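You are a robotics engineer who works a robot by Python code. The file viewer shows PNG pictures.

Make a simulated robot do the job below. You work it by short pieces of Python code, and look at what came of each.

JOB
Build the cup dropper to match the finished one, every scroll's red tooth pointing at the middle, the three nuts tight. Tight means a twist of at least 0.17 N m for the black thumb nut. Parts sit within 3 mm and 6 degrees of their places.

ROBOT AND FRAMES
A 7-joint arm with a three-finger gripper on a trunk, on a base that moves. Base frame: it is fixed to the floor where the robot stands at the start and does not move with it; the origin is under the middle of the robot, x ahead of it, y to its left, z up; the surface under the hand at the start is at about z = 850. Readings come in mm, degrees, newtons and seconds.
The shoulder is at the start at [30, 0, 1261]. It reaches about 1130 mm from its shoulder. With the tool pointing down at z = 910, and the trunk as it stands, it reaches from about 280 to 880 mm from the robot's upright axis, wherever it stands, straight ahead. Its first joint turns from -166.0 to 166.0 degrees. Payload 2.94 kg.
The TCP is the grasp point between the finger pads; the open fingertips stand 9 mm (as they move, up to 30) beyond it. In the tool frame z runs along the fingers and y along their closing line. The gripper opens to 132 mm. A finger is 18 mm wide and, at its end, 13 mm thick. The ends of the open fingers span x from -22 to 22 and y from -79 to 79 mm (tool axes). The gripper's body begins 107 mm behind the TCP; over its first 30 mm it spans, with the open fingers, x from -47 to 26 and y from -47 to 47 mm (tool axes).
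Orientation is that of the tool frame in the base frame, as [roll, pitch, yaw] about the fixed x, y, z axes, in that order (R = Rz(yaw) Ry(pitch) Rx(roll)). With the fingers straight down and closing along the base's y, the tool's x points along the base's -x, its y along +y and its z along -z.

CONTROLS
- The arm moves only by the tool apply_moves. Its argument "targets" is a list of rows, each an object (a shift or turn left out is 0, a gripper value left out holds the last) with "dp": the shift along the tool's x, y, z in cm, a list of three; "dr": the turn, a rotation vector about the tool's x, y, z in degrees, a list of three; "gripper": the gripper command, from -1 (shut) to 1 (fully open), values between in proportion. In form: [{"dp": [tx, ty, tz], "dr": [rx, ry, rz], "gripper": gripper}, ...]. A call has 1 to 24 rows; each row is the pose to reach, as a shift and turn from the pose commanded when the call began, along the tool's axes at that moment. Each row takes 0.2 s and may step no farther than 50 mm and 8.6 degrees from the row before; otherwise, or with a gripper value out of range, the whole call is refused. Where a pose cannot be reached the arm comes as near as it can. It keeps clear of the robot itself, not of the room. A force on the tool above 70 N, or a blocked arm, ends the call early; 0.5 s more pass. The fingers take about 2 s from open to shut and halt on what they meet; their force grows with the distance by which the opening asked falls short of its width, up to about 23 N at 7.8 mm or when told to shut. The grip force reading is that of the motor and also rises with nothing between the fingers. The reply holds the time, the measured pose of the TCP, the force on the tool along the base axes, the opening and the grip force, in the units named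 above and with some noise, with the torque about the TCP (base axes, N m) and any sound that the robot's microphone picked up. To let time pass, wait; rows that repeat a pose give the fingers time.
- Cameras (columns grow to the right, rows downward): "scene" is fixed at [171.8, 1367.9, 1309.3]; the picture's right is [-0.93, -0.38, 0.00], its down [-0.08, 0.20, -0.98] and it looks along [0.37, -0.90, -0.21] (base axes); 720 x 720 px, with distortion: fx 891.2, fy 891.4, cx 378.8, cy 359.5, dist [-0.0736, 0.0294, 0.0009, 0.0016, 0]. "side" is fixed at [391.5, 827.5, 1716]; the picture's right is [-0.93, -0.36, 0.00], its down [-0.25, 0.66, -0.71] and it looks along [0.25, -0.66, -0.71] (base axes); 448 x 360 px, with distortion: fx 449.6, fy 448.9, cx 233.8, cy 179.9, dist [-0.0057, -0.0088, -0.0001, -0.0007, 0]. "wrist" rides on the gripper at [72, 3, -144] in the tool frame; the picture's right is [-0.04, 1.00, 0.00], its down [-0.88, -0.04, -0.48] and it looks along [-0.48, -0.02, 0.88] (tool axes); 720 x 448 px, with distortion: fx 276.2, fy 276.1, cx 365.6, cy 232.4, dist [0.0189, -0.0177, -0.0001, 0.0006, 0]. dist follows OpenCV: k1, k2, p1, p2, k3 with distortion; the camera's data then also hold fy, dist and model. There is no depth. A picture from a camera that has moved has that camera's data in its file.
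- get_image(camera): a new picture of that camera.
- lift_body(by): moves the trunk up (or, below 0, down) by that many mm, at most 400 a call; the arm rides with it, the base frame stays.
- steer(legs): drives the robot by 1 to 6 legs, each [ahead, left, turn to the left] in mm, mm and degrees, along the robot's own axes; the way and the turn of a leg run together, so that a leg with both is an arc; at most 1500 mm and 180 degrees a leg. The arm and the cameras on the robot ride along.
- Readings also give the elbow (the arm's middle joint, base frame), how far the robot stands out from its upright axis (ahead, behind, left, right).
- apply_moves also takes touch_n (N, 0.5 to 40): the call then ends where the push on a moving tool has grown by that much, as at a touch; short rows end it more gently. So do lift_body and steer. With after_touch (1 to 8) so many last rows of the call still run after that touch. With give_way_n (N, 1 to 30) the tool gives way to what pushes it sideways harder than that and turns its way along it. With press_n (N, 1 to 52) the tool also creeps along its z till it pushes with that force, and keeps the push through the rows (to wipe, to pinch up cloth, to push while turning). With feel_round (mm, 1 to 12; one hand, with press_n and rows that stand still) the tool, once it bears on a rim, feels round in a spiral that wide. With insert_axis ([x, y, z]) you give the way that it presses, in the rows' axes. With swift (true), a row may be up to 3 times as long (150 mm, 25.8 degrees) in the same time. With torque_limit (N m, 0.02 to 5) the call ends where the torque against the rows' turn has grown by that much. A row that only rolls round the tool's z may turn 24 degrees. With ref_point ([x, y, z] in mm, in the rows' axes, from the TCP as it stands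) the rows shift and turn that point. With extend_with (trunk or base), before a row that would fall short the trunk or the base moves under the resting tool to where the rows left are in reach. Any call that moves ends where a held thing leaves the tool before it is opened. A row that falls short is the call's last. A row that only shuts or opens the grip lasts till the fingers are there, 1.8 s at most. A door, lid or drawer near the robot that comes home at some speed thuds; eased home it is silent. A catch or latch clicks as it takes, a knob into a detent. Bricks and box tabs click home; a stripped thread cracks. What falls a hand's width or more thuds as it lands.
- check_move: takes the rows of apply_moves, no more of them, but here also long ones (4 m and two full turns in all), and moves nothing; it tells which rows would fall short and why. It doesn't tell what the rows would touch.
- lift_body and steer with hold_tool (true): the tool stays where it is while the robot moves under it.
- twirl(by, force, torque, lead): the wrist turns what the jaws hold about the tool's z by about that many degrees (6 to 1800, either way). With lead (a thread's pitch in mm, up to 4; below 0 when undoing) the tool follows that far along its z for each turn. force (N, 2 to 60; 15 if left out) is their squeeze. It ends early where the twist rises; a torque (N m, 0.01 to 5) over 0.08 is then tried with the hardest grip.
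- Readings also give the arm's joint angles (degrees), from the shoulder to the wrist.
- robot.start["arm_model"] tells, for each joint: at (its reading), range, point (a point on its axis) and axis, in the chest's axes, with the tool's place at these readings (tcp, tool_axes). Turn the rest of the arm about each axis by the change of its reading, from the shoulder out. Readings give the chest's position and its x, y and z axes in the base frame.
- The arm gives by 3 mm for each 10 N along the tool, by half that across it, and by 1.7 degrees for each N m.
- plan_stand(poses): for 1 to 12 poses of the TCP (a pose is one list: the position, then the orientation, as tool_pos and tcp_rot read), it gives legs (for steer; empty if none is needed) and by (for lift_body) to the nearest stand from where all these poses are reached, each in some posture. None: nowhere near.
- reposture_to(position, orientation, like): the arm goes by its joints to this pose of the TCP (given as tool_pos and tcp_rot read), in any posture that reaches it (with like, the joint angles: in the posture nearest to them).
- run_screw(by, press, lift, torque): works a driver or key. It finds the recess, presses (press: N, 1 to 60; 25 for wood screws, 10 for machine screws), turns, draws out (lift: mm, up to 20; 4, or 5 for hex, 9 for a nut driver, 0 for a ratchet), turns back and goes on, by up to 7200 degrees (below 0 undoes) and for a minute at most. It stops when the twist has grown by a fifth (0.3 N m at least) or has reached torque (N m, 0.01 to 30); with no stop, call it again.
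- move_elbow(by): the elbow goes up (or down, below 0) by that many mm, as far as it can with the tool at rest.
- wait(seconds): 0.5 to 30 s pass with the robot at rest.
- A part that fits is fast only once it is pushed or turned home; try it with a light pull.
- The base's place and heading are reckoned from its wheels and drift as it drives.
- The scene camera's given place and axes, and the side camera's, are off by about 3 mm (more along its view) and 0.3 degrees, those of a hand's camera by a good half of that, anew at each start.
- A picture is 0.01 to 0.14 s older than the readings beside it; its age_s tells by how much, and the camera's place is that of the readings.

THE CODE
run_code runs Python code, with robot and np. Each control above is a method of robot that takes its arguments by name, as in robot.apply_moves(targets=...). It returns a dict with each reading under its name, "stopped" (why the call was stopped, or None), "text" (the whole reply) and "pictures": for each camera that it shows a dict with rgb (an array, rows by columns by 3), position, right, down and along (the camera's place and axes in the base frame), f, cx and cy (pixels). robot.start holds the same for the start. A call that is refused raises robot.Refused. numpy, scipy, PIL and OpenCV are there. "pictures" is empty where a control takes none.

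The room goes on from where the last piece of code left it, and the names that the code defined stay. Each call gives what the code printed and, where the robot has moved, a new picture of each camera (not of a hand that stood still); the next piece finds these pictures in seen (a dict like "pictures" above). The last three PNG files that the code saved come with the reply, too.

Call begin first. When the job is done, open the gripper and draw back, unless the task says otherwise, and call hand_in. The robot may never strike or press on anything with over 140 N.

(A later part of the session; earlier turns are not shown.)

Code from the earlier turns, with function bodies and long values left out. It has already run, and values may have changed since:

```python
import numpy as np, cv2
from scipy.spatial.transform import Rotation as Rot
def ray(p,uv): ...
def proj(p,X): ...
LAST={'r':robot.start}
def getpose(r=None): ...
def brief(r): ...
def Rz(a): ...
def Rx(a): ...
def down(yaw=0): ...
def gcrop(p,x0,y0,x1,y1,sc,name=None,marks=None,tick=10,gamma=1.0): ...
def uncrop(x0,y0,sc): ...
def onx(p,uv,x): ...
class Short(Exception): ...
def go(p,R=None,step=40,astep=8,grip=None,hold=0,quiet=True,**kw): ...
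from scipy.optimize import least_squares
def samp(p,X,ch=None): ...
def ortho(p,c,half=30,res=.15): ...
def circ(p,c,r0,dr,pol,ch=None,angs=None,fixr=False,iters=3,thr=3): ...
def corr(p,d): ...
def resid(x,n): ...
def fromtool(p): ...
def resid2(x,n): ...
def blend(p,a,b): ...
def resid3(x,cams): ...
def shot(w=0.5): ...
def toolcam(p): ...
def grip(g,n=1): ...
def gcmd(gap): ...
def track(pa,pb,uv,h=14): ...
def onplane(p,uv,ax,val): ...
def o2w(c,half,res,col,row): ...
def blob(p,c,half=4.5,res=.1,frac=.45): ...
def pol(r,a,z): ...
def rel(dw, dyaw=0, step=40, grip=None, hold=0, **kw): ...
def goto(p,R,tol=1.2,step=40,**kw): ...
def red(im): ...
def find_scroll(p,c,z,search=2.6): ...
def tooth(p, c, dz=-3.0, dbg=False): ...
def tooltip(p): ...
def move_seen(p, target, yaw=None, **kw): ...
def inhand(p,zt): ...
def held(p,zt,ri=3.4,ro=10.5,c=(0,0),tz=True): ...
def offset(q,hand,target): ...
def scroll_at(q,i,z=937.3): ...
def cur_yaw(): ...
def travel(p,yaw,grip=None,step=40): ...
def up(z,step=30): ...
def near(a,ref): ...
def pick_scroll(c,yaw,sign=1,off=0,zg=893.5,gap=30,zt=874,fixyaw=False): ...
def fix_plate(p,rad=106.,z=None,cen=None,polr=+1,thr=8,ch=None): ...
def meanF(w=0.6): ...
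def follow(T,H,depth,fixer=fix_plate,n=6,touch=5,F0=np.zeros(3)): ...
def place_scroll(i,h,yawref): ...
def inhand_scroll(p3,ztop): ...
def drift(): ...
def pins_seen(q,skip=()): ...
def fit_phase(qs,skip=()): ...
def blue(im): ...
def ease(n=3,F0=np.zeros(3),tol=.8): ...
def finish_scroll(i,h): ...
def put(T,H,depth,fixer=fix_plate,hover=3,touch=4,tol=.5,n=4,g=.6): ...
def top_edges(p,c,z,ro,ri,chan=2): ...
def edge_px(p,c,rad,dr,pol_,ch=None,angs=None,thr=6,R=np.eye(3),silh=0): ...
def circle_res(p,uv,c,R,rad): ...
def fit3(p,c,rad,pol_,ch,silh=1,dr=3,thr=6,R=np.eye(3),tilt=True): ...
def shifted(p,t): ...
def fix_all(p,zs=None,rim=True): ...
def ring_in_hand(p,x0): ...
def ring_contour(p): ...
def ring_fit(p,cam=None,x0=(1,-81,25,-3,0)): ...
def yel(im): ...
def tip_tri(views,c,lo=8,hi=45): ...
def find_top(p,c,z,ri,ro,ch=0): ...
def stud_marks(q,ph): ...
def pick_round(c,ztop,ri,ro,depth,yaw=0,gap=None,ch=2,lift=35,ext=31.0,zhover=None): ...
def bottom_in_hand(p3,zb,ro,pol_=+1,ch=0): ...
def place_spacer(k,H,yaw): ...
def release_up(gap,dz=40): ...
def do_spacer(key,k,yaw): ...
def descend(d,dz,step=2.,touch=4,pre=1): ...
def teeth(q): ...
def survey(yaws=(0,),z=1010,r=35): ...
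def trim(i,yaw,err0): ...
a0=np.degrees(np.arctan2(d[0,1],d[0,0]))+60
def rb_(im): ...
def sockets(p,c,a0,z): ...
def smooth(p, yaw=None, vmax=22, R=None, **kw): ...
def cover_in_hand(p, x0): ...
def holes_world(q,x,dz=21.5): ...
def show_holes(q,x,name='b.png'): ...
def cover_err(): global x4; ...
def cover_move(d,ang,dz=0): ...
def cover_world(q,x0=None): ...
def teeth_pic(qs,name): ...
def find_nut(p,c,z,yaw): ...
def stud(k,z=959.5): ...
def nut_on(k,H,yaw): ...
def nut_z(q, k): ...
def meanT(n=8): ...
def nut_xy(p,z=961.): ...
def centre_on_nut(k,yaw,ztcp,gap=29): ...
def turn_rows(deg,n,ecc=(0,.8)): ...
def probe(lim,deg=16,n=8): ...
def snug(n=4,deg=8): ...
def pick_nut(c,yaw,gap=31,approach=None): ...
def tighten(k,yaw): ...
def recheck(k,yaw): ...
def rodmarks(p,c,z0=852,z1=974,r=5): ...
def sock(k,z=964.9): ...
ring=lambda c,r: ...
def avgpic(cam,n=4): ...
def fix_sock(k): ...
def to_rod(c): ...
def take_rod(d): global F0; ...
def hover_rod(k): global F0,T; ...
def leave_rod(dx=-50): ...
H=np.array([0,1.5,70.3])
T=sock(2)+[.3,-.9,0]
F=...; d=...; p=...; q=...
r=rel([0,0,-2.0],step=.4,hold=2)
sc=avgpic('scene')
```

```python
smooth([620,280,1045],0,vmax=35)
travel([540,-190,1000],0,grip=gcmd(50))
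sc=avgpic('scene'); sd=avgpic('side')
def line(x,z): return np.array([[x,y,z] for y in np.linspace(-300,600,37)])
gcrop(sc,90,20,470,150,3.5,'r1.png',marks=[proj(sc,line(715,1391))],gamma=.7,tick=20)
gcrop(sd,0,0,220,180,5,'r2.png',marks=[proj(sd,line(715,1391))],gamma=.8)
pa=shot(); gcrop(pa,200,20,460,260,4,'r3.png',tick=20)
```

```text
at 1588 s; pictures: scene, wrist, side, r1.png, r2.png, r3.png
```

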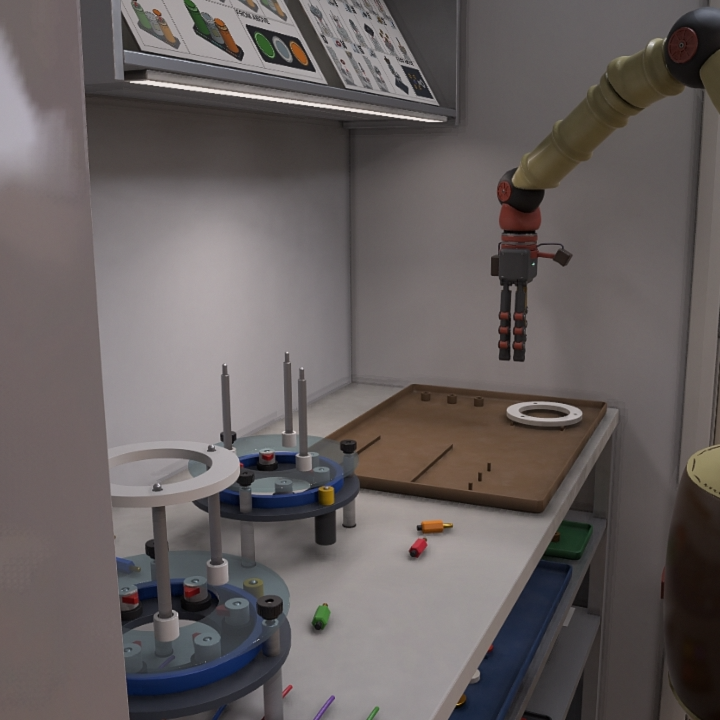

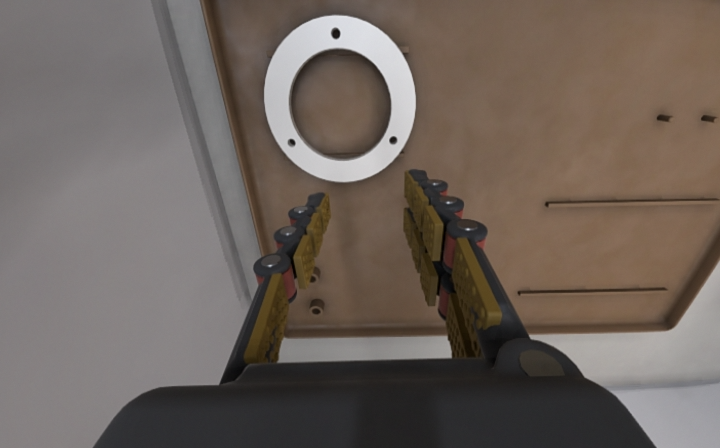

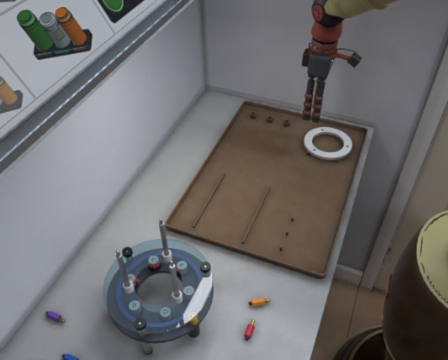

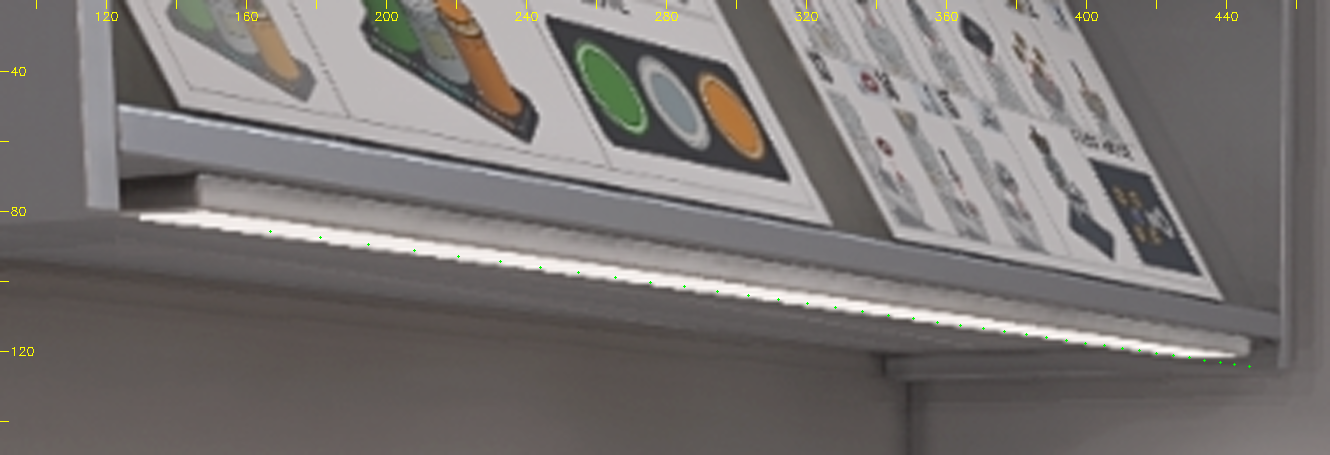

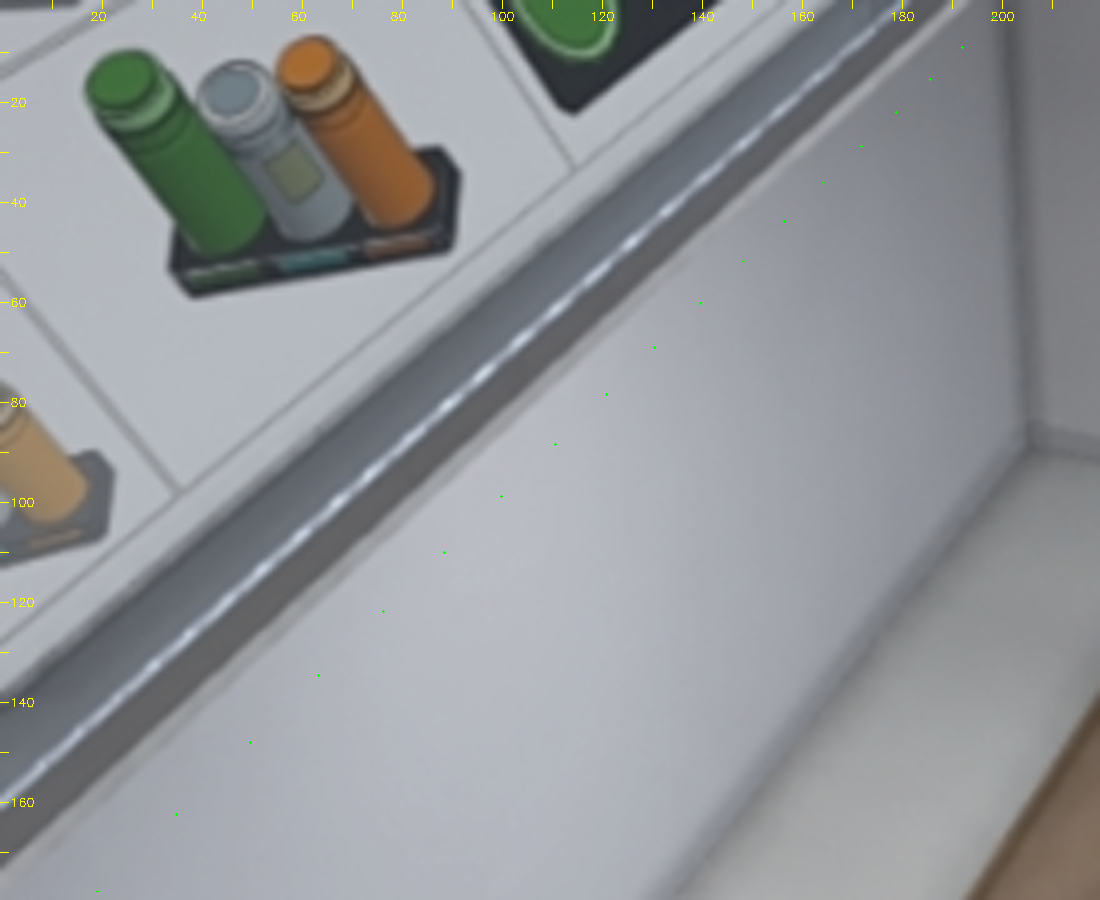

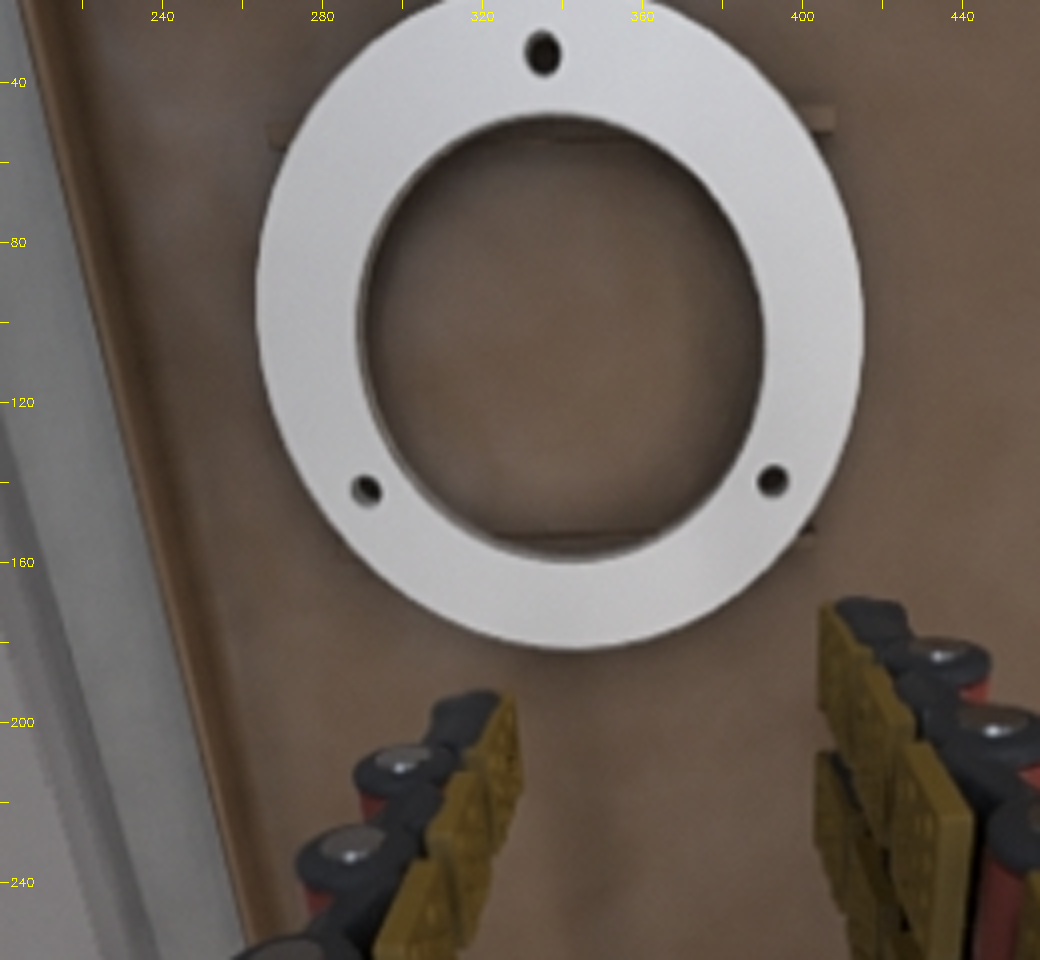

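```python
def plane(p,a,b):
    n=np.cross(ray(p,a)[0],ray(p,b)[0]); n/=np.linalg.norm(n); return n,n@np.array(p['position'])
def edge(e1,e2,y):
    (n1,d1),(n2,d2)=plane(sc,*e1),plane(sd,*e2)
    return np.linalg.solve(np.array([n1,n2,[0,1,0]]),[d1,d2,y])
for nm,e1,e2 in [('top',((124,50),(454,109)),((0,161),(178,0))),('bot',((124,62.5),(454,116)),((0,172),(188,0))),('led',((146,79.5),(446,121)),((0,175),(194,0)))]:
    print(nm,edge(e1,e2,400),edge(e1,e2,0))
travel([500,-150,1000],-60); pb=shot()
travel([470,-200,1000],60); pc=shot()
gcrop(pb,150,0,500,260,3,'r1.png',tick=20); gcrop(pc,200,0,520,300,3,'r2.png',tick=20)
```

```text
top [ 719.56  400.   1420.07] [ 718.96    0.   1421.54]
bot [ 719.58  400.   1408.15] [ 716.67    0.   1408.43]
led [ 726.12  400.   1396.5 ] [ 718.      0.   1396.48]
at 1596 s; pictures: scene, wrist, side, r1.png, r2.png
```

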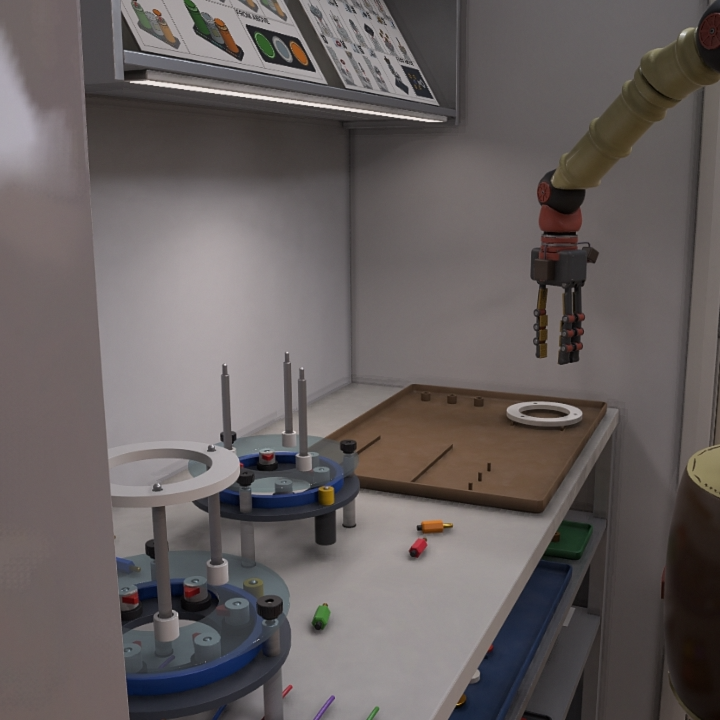

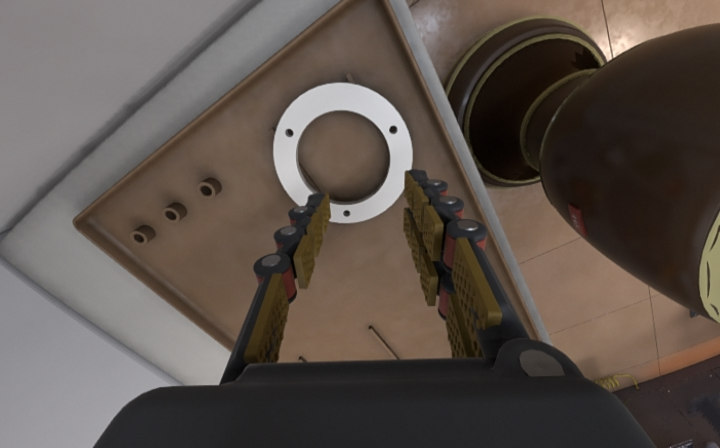

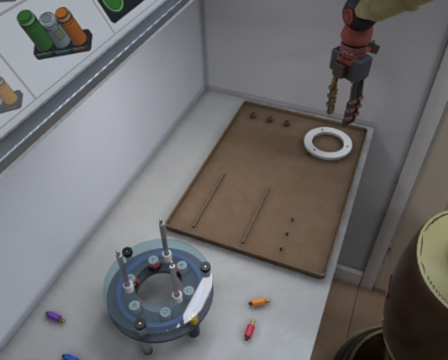

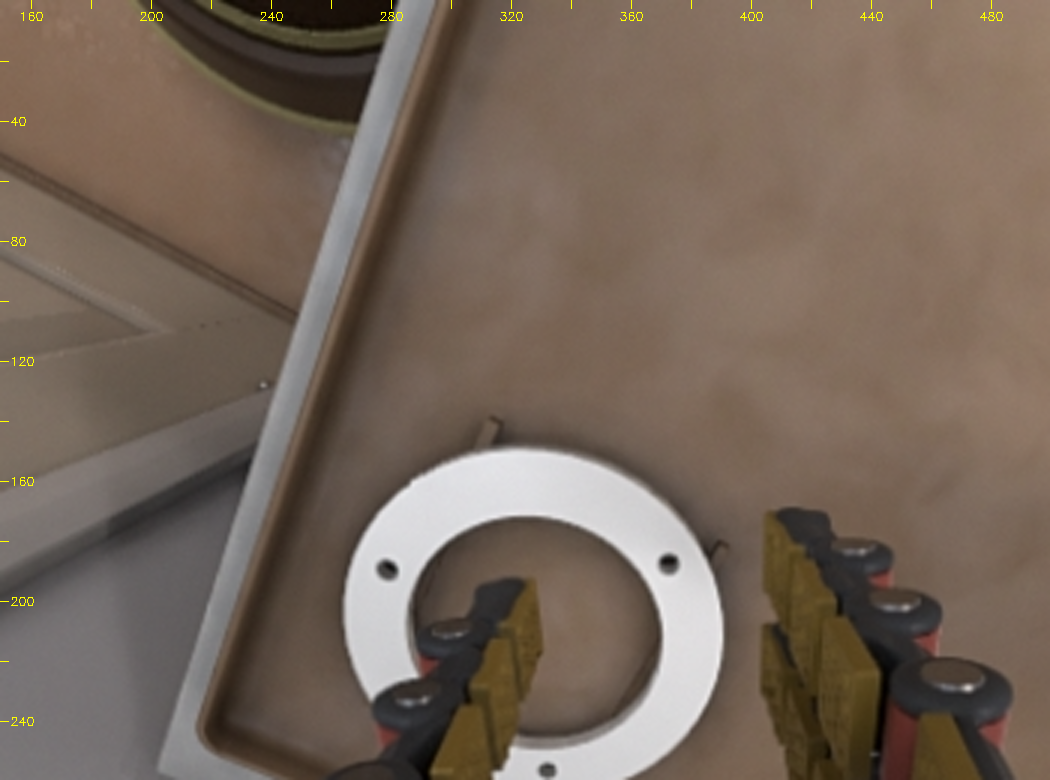

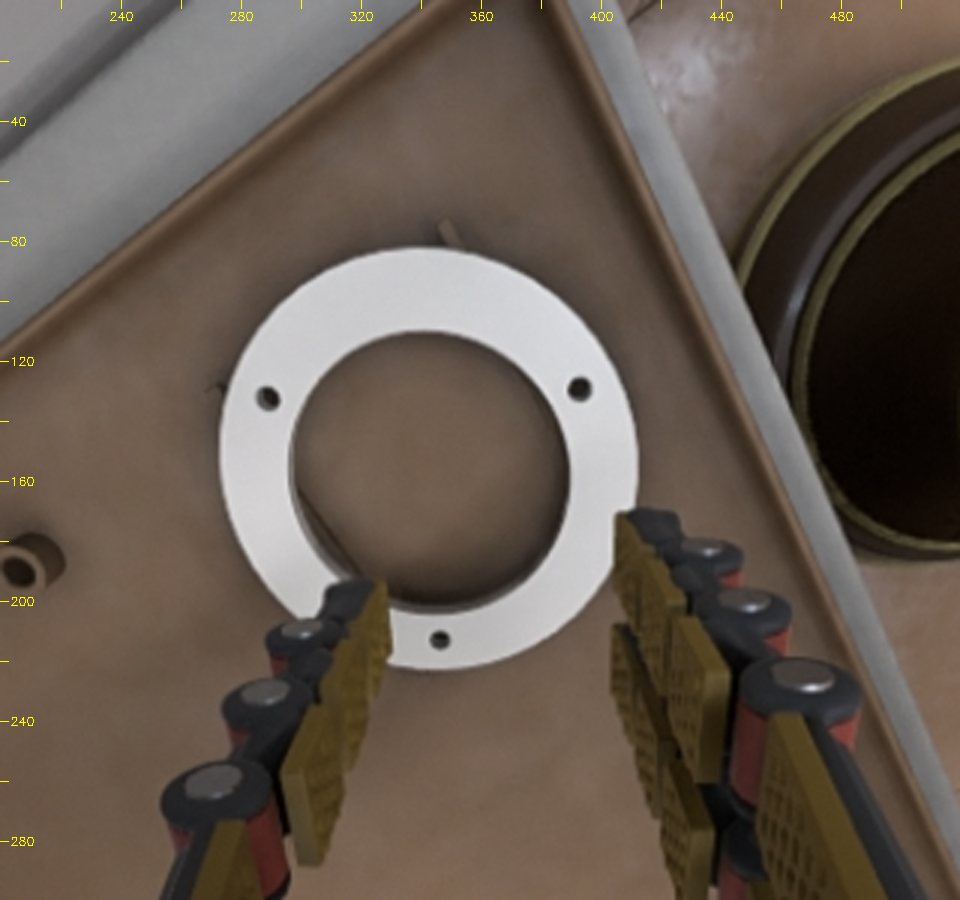

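```python
def ringR(x): return Rot.from_rotvec(np.radians([x[3],x[4],0])).as_matrix()@Rz(x[5])
HL=[57*np.array([np.cos(np.radians(a)),np.sin(np.radians(a)),0]) for a in (0,120,240)]
def ring_edges(p,x,rad,dr,R0=np.eye(3)):
    R=R0@ringR(x); c=x[:3]
    E=[(edge_px(p,c,rad[0],dr,-1,2,R=R,silh=1,thr=15),None,0),(edge_px(p,c,rad[1],dr,+1,2,R=R,silh=-1,thr=15),None,1)]
    for l in HL: E.append((edge_px(p,c+R@l,rad[2],min(dr,2.5),+1,2,angs=np.arange(0,360,10),R=R,thr=15),l,2))
    return [e for e in E if len(e[0])>4]
def ring_res(p,E,x,rad,R0=np.eye(3)):
    R=R0@ringR(x); c=x[:3]
    return np.concatenate([circle_res(p,uv,c if l is None else c+R@l,R,rad[j]) for uv,l,j in E])
def fit_ring(p,x0,rad,free=False,tilt=.05,R0=np.eye(3),drs=(4,2,1.2,1)):
    x=np.array(x0,float); rad=np.array(rad,float); xs=x.copy()
    for dr in drs:
        E=ring_edges(p,x,rad,dr,R0)
        f=lambda v:np.r_[ring_res(p,E,v[:6],v[6:] if free else rad,R0),(v[3:5]-xs[3:5])*tilt,(v[6:]-rad)*.01]
        s=least_squares(f,np.r_[x,rad],loss='cauchy',f_scale=.2); x=s.x[:6]; rad=s.x[6:] if free else rad
    return x,rad,[len(e[0]) for e in E],round(float(np.median(np.abs(s.fun))),3)
for p in (pa,pb,pc):
    print(fit_ring(p,[489,-216,865,0,0,59.2],[70,46,3.6],free=True,tilt=20))
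    print('   ',fit_ring(p,[489,-216,865,0,0,59.2],[70,46,3.6],free=True))
u=proj(sc,[489,-216,865]); gcrop(sc,u[0]-50,u[1]-22,u[0]+50,u[1]+30,11,'r1.png',tick=5)
```

```text
(array([ 487.88, -215.82,  865.75,   -0.  ,   -0.  ,   59.07]), array([68.99, 46.  ,  3.68]), [180, 36, 36, 36], 0.052)
    (array([ 487.87, -215.78,  865.67,   -0.22,   -0.08,   59.07]), array([68.99, 46.  ,  3.68]), [180, 36, 36, 36], 0.053)
(array([ 488.13, -215.92,  866.33,    0.  ,    0.  ,   58.88]), array([69.01, 46.87,  3.62]), [96, 70, 36, 36, 36], 0.053)
    (array([ 488.13, -215.92,  866.34,    0.02,    0.02,   58.87]), array([69.01, 46.87,  3.62]), [96, 70, 36, 36, 36], 0.052)
(array([ 486.85, -215.56,  865.41,   -0.  ,    0.  ,   58.87]), array([69.02, 46.85,  3.66]), [139, 51, 36, 36, 36], 0.052)
    (array([ 486.87, -215.57,  865.48,   -0.04,    0.17,   58.88]), array([69.03, 46.87,  3.66]), [138, 52, 36, 36, 36], 0.052)
at 1596 s; pictures: r1.png
```

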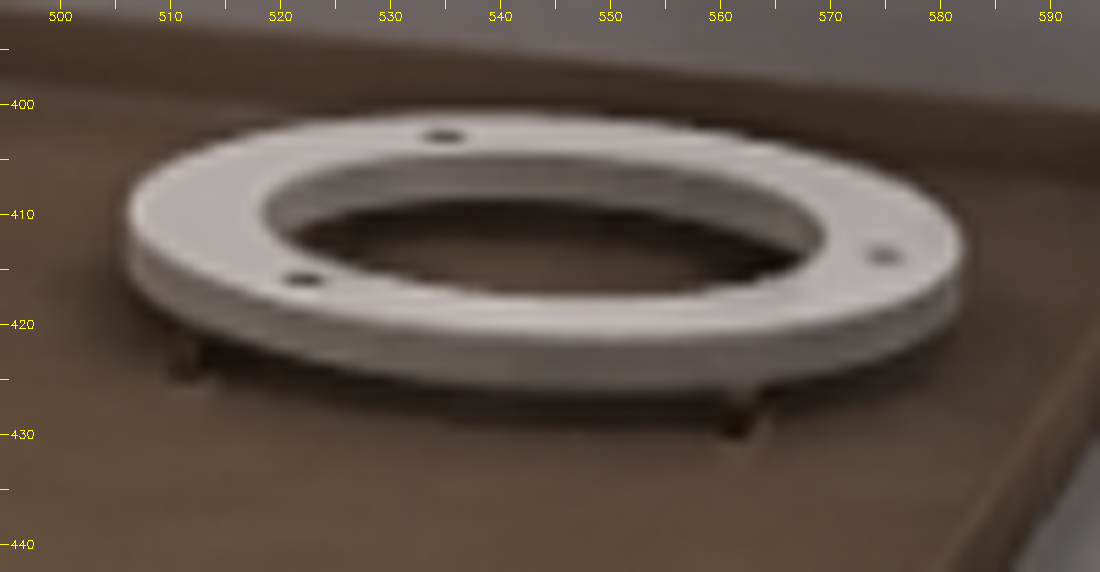

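```python
RAD=[69.0,46.87,3.65]
yw=11.5; G=np.array([487.7+57.45*np.cos(np.radians(101.5)),-215.8+57.45*np.sin(np.radians(101.5))])
travel([G[0],G[1],960],yw,grip=gcmd(40))
goto([G[0],G[1],910],down(yw))
def ring_off(p,z=885.7):
    x,_,n,e=fit_ring(p,[487.7,-215.8,865.8,0,0,59],RAD,tilt=20)
    g=np.array([x[0]+57.45*np.cos(np.radians(101.5)),x[1]+57.45*np.sin(np.radians(101.5)),x[2]+z-865.8])
    print(x,n,e); return g-tooltip(p)
p=shot(); d=ring_off(p); print(d)
r=rel([d[0]*.7,d[1]*.7,d[2]+6],step=3,touch_n=4); print(brief(r))
p=shot(); d=ring_off(p); print(d)
r=rel([d[0]*.7,d[1]*.7,d[2]],step=1,touch_n=4); print(brief(r))
p=shot(); d=ring_off(p); print(d,meanF(1.0))
sc=avgpic('scene'); u=proj(sc,[489,-216,865]); gcrop(sc,u[0]-50,u[1]-32,u[0]+50,u[1]+30,11,'r1.png',tick=5)
```

```text
[ 489.01 -214.66  866.64   -0.     -0.     58.82] [117, 61, 36, 36, 36] 0.051
[  0.27   0.29 -25.06]
t=1601.8 pos=[477.1, -159.4, 891.7] rot=[179.7, 0.1, -168.4] F=[-0.3, -0.1, -0.6] T=[0.03, 0.04, 0.02] gap=39.9 gf=0.1 stop=None
[ 489.05 -216.25  865.28   -0.     -0.18   58.87] [122, 60, 36, 36, 36] 0.052
[ 0.2  -0.89 -6.55]
t=1604.1 pos=[479.0, -157.5, 885.5] rot=[179.7, 0.1, -168.4] F=[-0.6, 0.7, 0.1] T=[0.04, 0.03, 0.01] gap=39.9 gf=0.0 stop=None
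[ 489.5  -214.68  866.24   -0.     -0.2    58.86] [126, 60, 36, 36, 36] 0.052
[-0.37 -0.29  0.4 ] [ 0.1 -0.6  0.4]
at 1606 s; pictures: scene, wrist, side, r1.png
```

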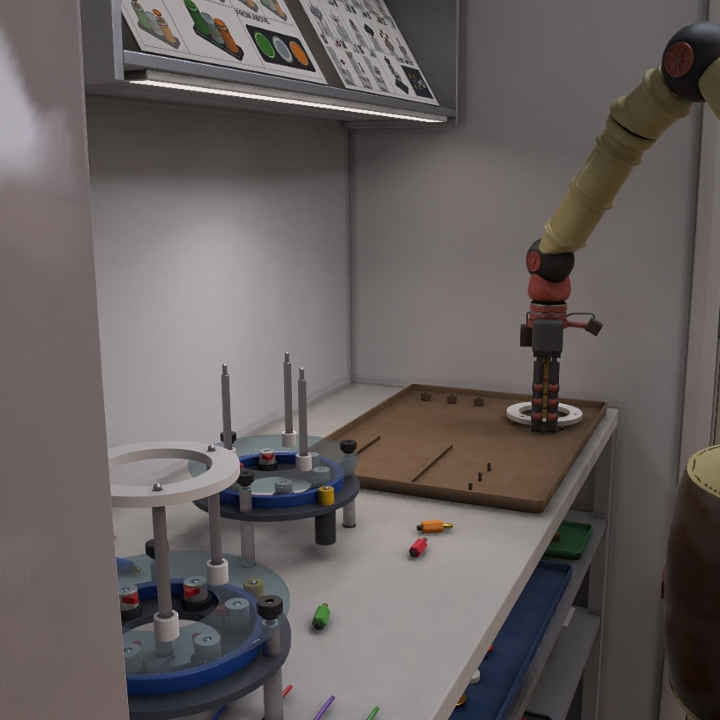

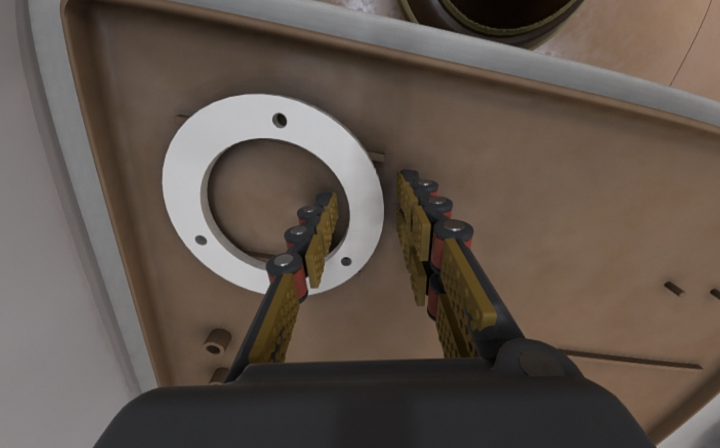

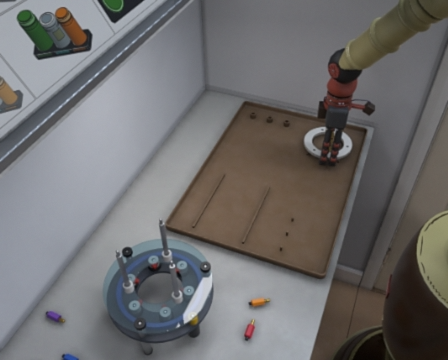

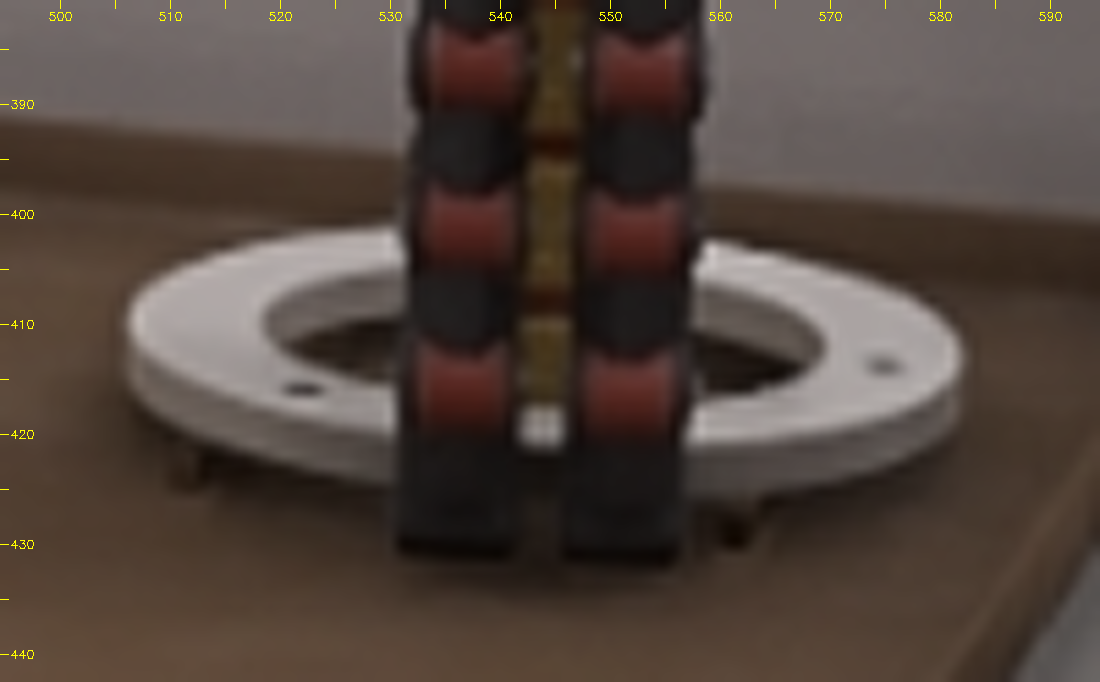

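```python
F0=meanF(1.0)
grip(gcmd(27),2); grip(-1,5); print(brief(LAST['r'])); print(meanF(1.0)-F0)
FLIP=np.diag([1,-1,-1.])   # ring frame (z up) in the tool frame (z down)
def ring_in_hand(p,x0=None):
    t=toolcam(p)
    if x0 is None: x0=[0,-57.45,19.5,0,0,a0]
    return fit_ring(t,x0,RAD,R0=FLIP)
# the first hole's direction in the tool frame
v=FLIP.T@getpose()[1].T@np.array([np.cos(np.radians(58.9)),np.sin(np.radians(58.9)),0]); a0=np.degrees(np.arctan2(v[1],v[0]))
p=shot(); xh=ring_in_hand(p); print(a0,xh)
p0=getpose()[0]; smooth(p0+[0,0,25],yw,vmax=4); print(brief(LAST['r']))
p=shot(); xh=ring_in_hand(p,xh[0]); print(xh, meanF(1.0)-F0)
sc=avgpic('scene'); u=proj(sc,[489,-216,885]); gcrop(sc,u[0]-50,u[1]-32,u[0]+50,u[1]+30,11,'r1.png',tick=5)
```

```text
t=1609.4 pos=[477.8, -157.5, 884.1] rot=[179.7, 0.0, -168.2] F=[0.3, 0.0, 0.3] T=[0.03, 0.02, -0.02] gap=22.7 gf=22.5 stop=None
[-0.9 -0.1 -0.1]
-132.90039164646552 (array([  -0.36,  -57.45,   18.97,    0.3 ,    0.15, -131.5 ]), array([69.  , 46.87,  3.65]), [120, 60, 30, 36, 36], 0.054)
t=1613.3 pos=[477.0, -159.0, 910.7] rot=[180.0, 0.1, -168.8] F=[0.3, -0.3, 0.5] T=[0.09, 0.0, -0.06] gap=22.7 gf=23.0 stop=None
(array([  -0.35,  -57.45,   18.99,    0.32,    0.15, -131.5 ]), array([69.  , 46.87,  3.65]), [120, 60, 31, 36, 36], 0.052) [ 0.1 -0.1 -1.1]
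at 1615 s; pictures: scene, wrist, side, r1.png
```

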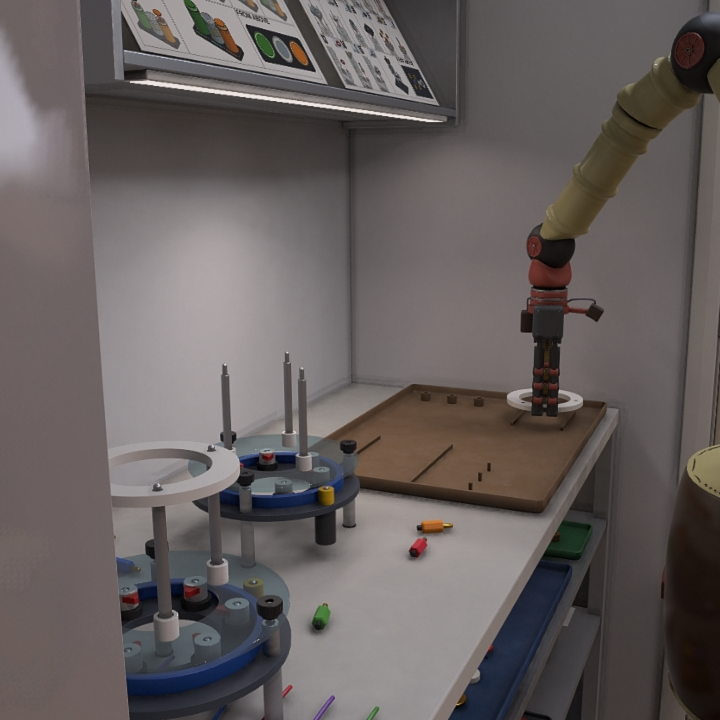

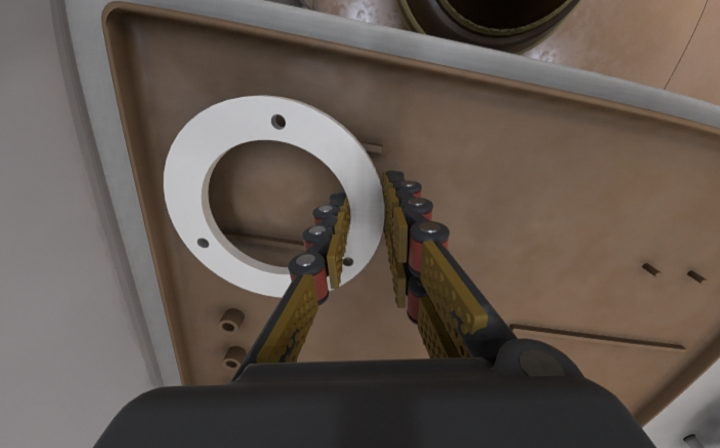

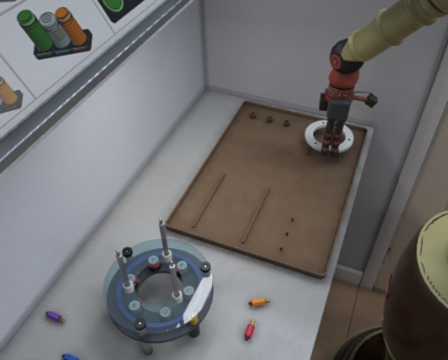

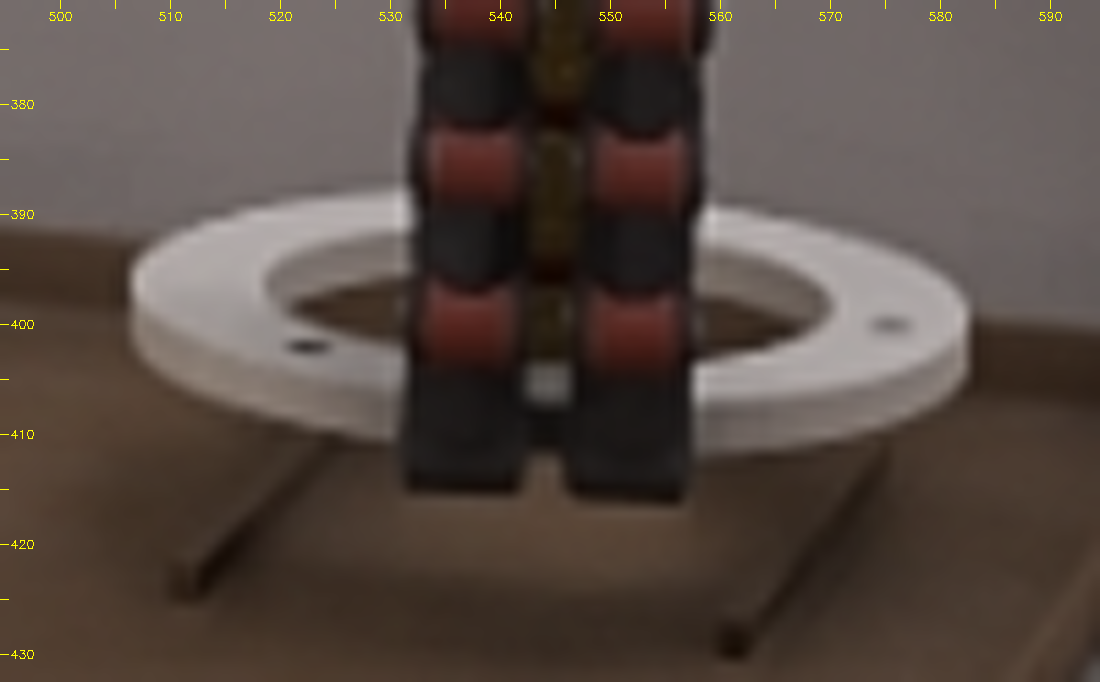

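```python
smooth([485,-140,1010],yw,vmax=18)
smooth([540,100,1100],60,vmax=25)
smooth([570,340,1116],109.3,vmax=25); print(brief(LAST['r']))
p=shot(); xh=ring_in_hand(p,xh[0]); print(xh); print(LAST['r']['text'])
```

```text
t=1625.0 pos=[570.4, 339.0, 1115.5] rot=[179.8, -0.2, -70.4] F=[1.2, -0.4, -1.5] T=[-0.03, 0.01, 0.01] gap=22.7 gf=22.7 stop=None
(array([  -0.28,  -57.47,   18.99,    0.19,    0.15, -131.49]), array([69.  , 46.87,  3.65]), [112, 60, 26, 36, 36], 0.098)
t: 1625.5
tool_pos: [570.8, 339.4, 1115.8]
tcp_rot: [179.8, -0.2, -70.4]
wrist_force: [0.5, 0.2, -0.5]
mean force: [0.04, -0.25, -0.96]
ft_torque: [-0.03, 0.05, 0.01]
finger_gap: 22.7
grasp_force: 23.6
joint angles: [-24.8, 3.7, 21.4, 87.1, -0.1, 67.9, -85.0]
elbow: [203.0, 170.5, 1504.5]
trunk travel left (down, up): [-160.0, 380.0]
robot x, y, heading: [39.9, 109.8, -0.3]
stands out: [588.0, 273.0, 289.0, 270.0]
chest position: [44.9, 114.9, 1096.1]
chest axes: [[1.0, -0.0073, -0.0039], [0.0073, 1.0, -0.0025], [0.0039, 0.0024, 1.0]]
at 1625 s; pictures: scene, wrist, side
```

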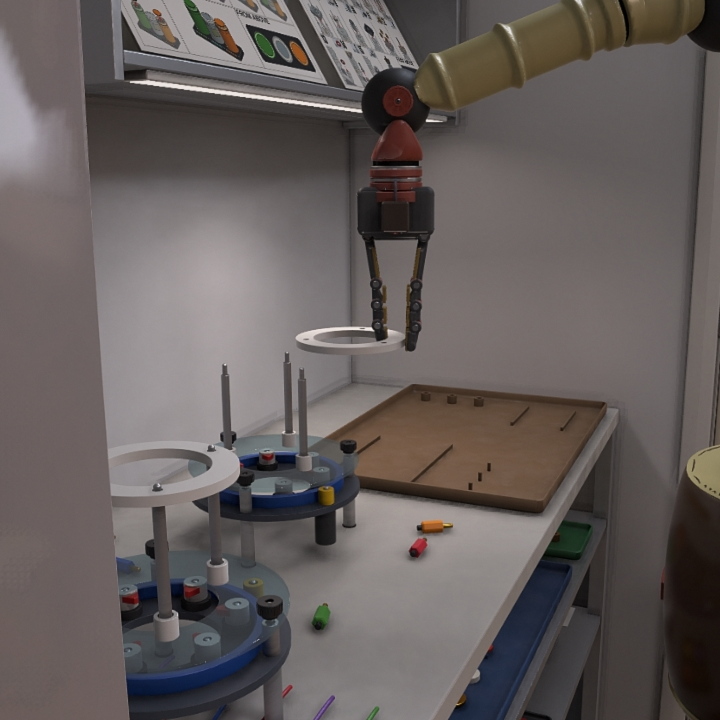

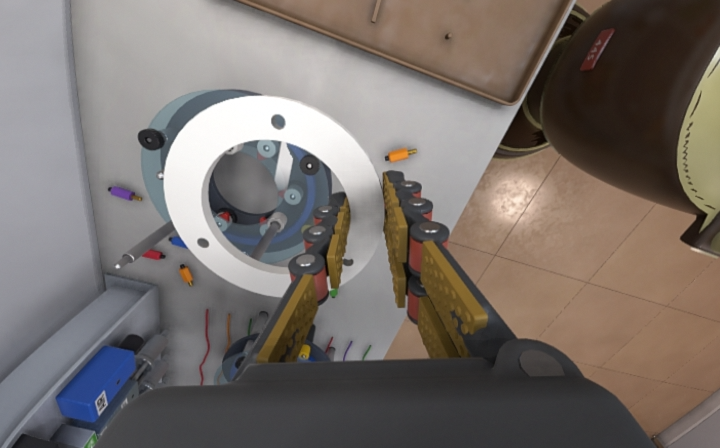

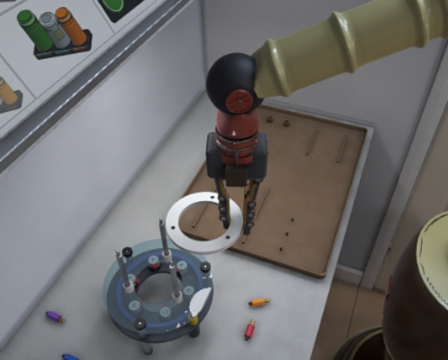

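```python
smooth([622,392,1114],109.3,vmax=12)
p1=shot(); 
gcrop(p1,130,70,400,320,4,'r1.png',tick=20,marks=[proj(p1,sock(k,1073)+[.3,-.9,0]) for k in range(3)])
r=go([650.6,402.4,1113],down(109.3),step=4,touch_n=4); print(brief(r))
p2=shot(); xh=ring_in_hand(p2,xh[0]); print(xh)
gcrop(p2,130,70,400,320,4,'r2.png',tick=20)
sc=avgpic('scene'); gcrop(sc,200,315,340,400,8,'r3.png')
```

```text
t=1630.5 pos=[648.7, 403.3, 1113.6] rot=[-179.9, 0.0, -70.9] F=[-0.1, -0.5, -1.0] T=[0.01, 0.05, -0.01] gap=22.7 gf=22.6 stop=None
(array([  -0.3 ,  -57.41,   19.06,    0.23,    0.18, -131.58]), array([69.  , 46.87,  3.65]), [113, 60, 28, 36, 36], 0.095)
at 1631 s; pictures: scene, wrist, side, r1.png, r2.png, r3.png
```

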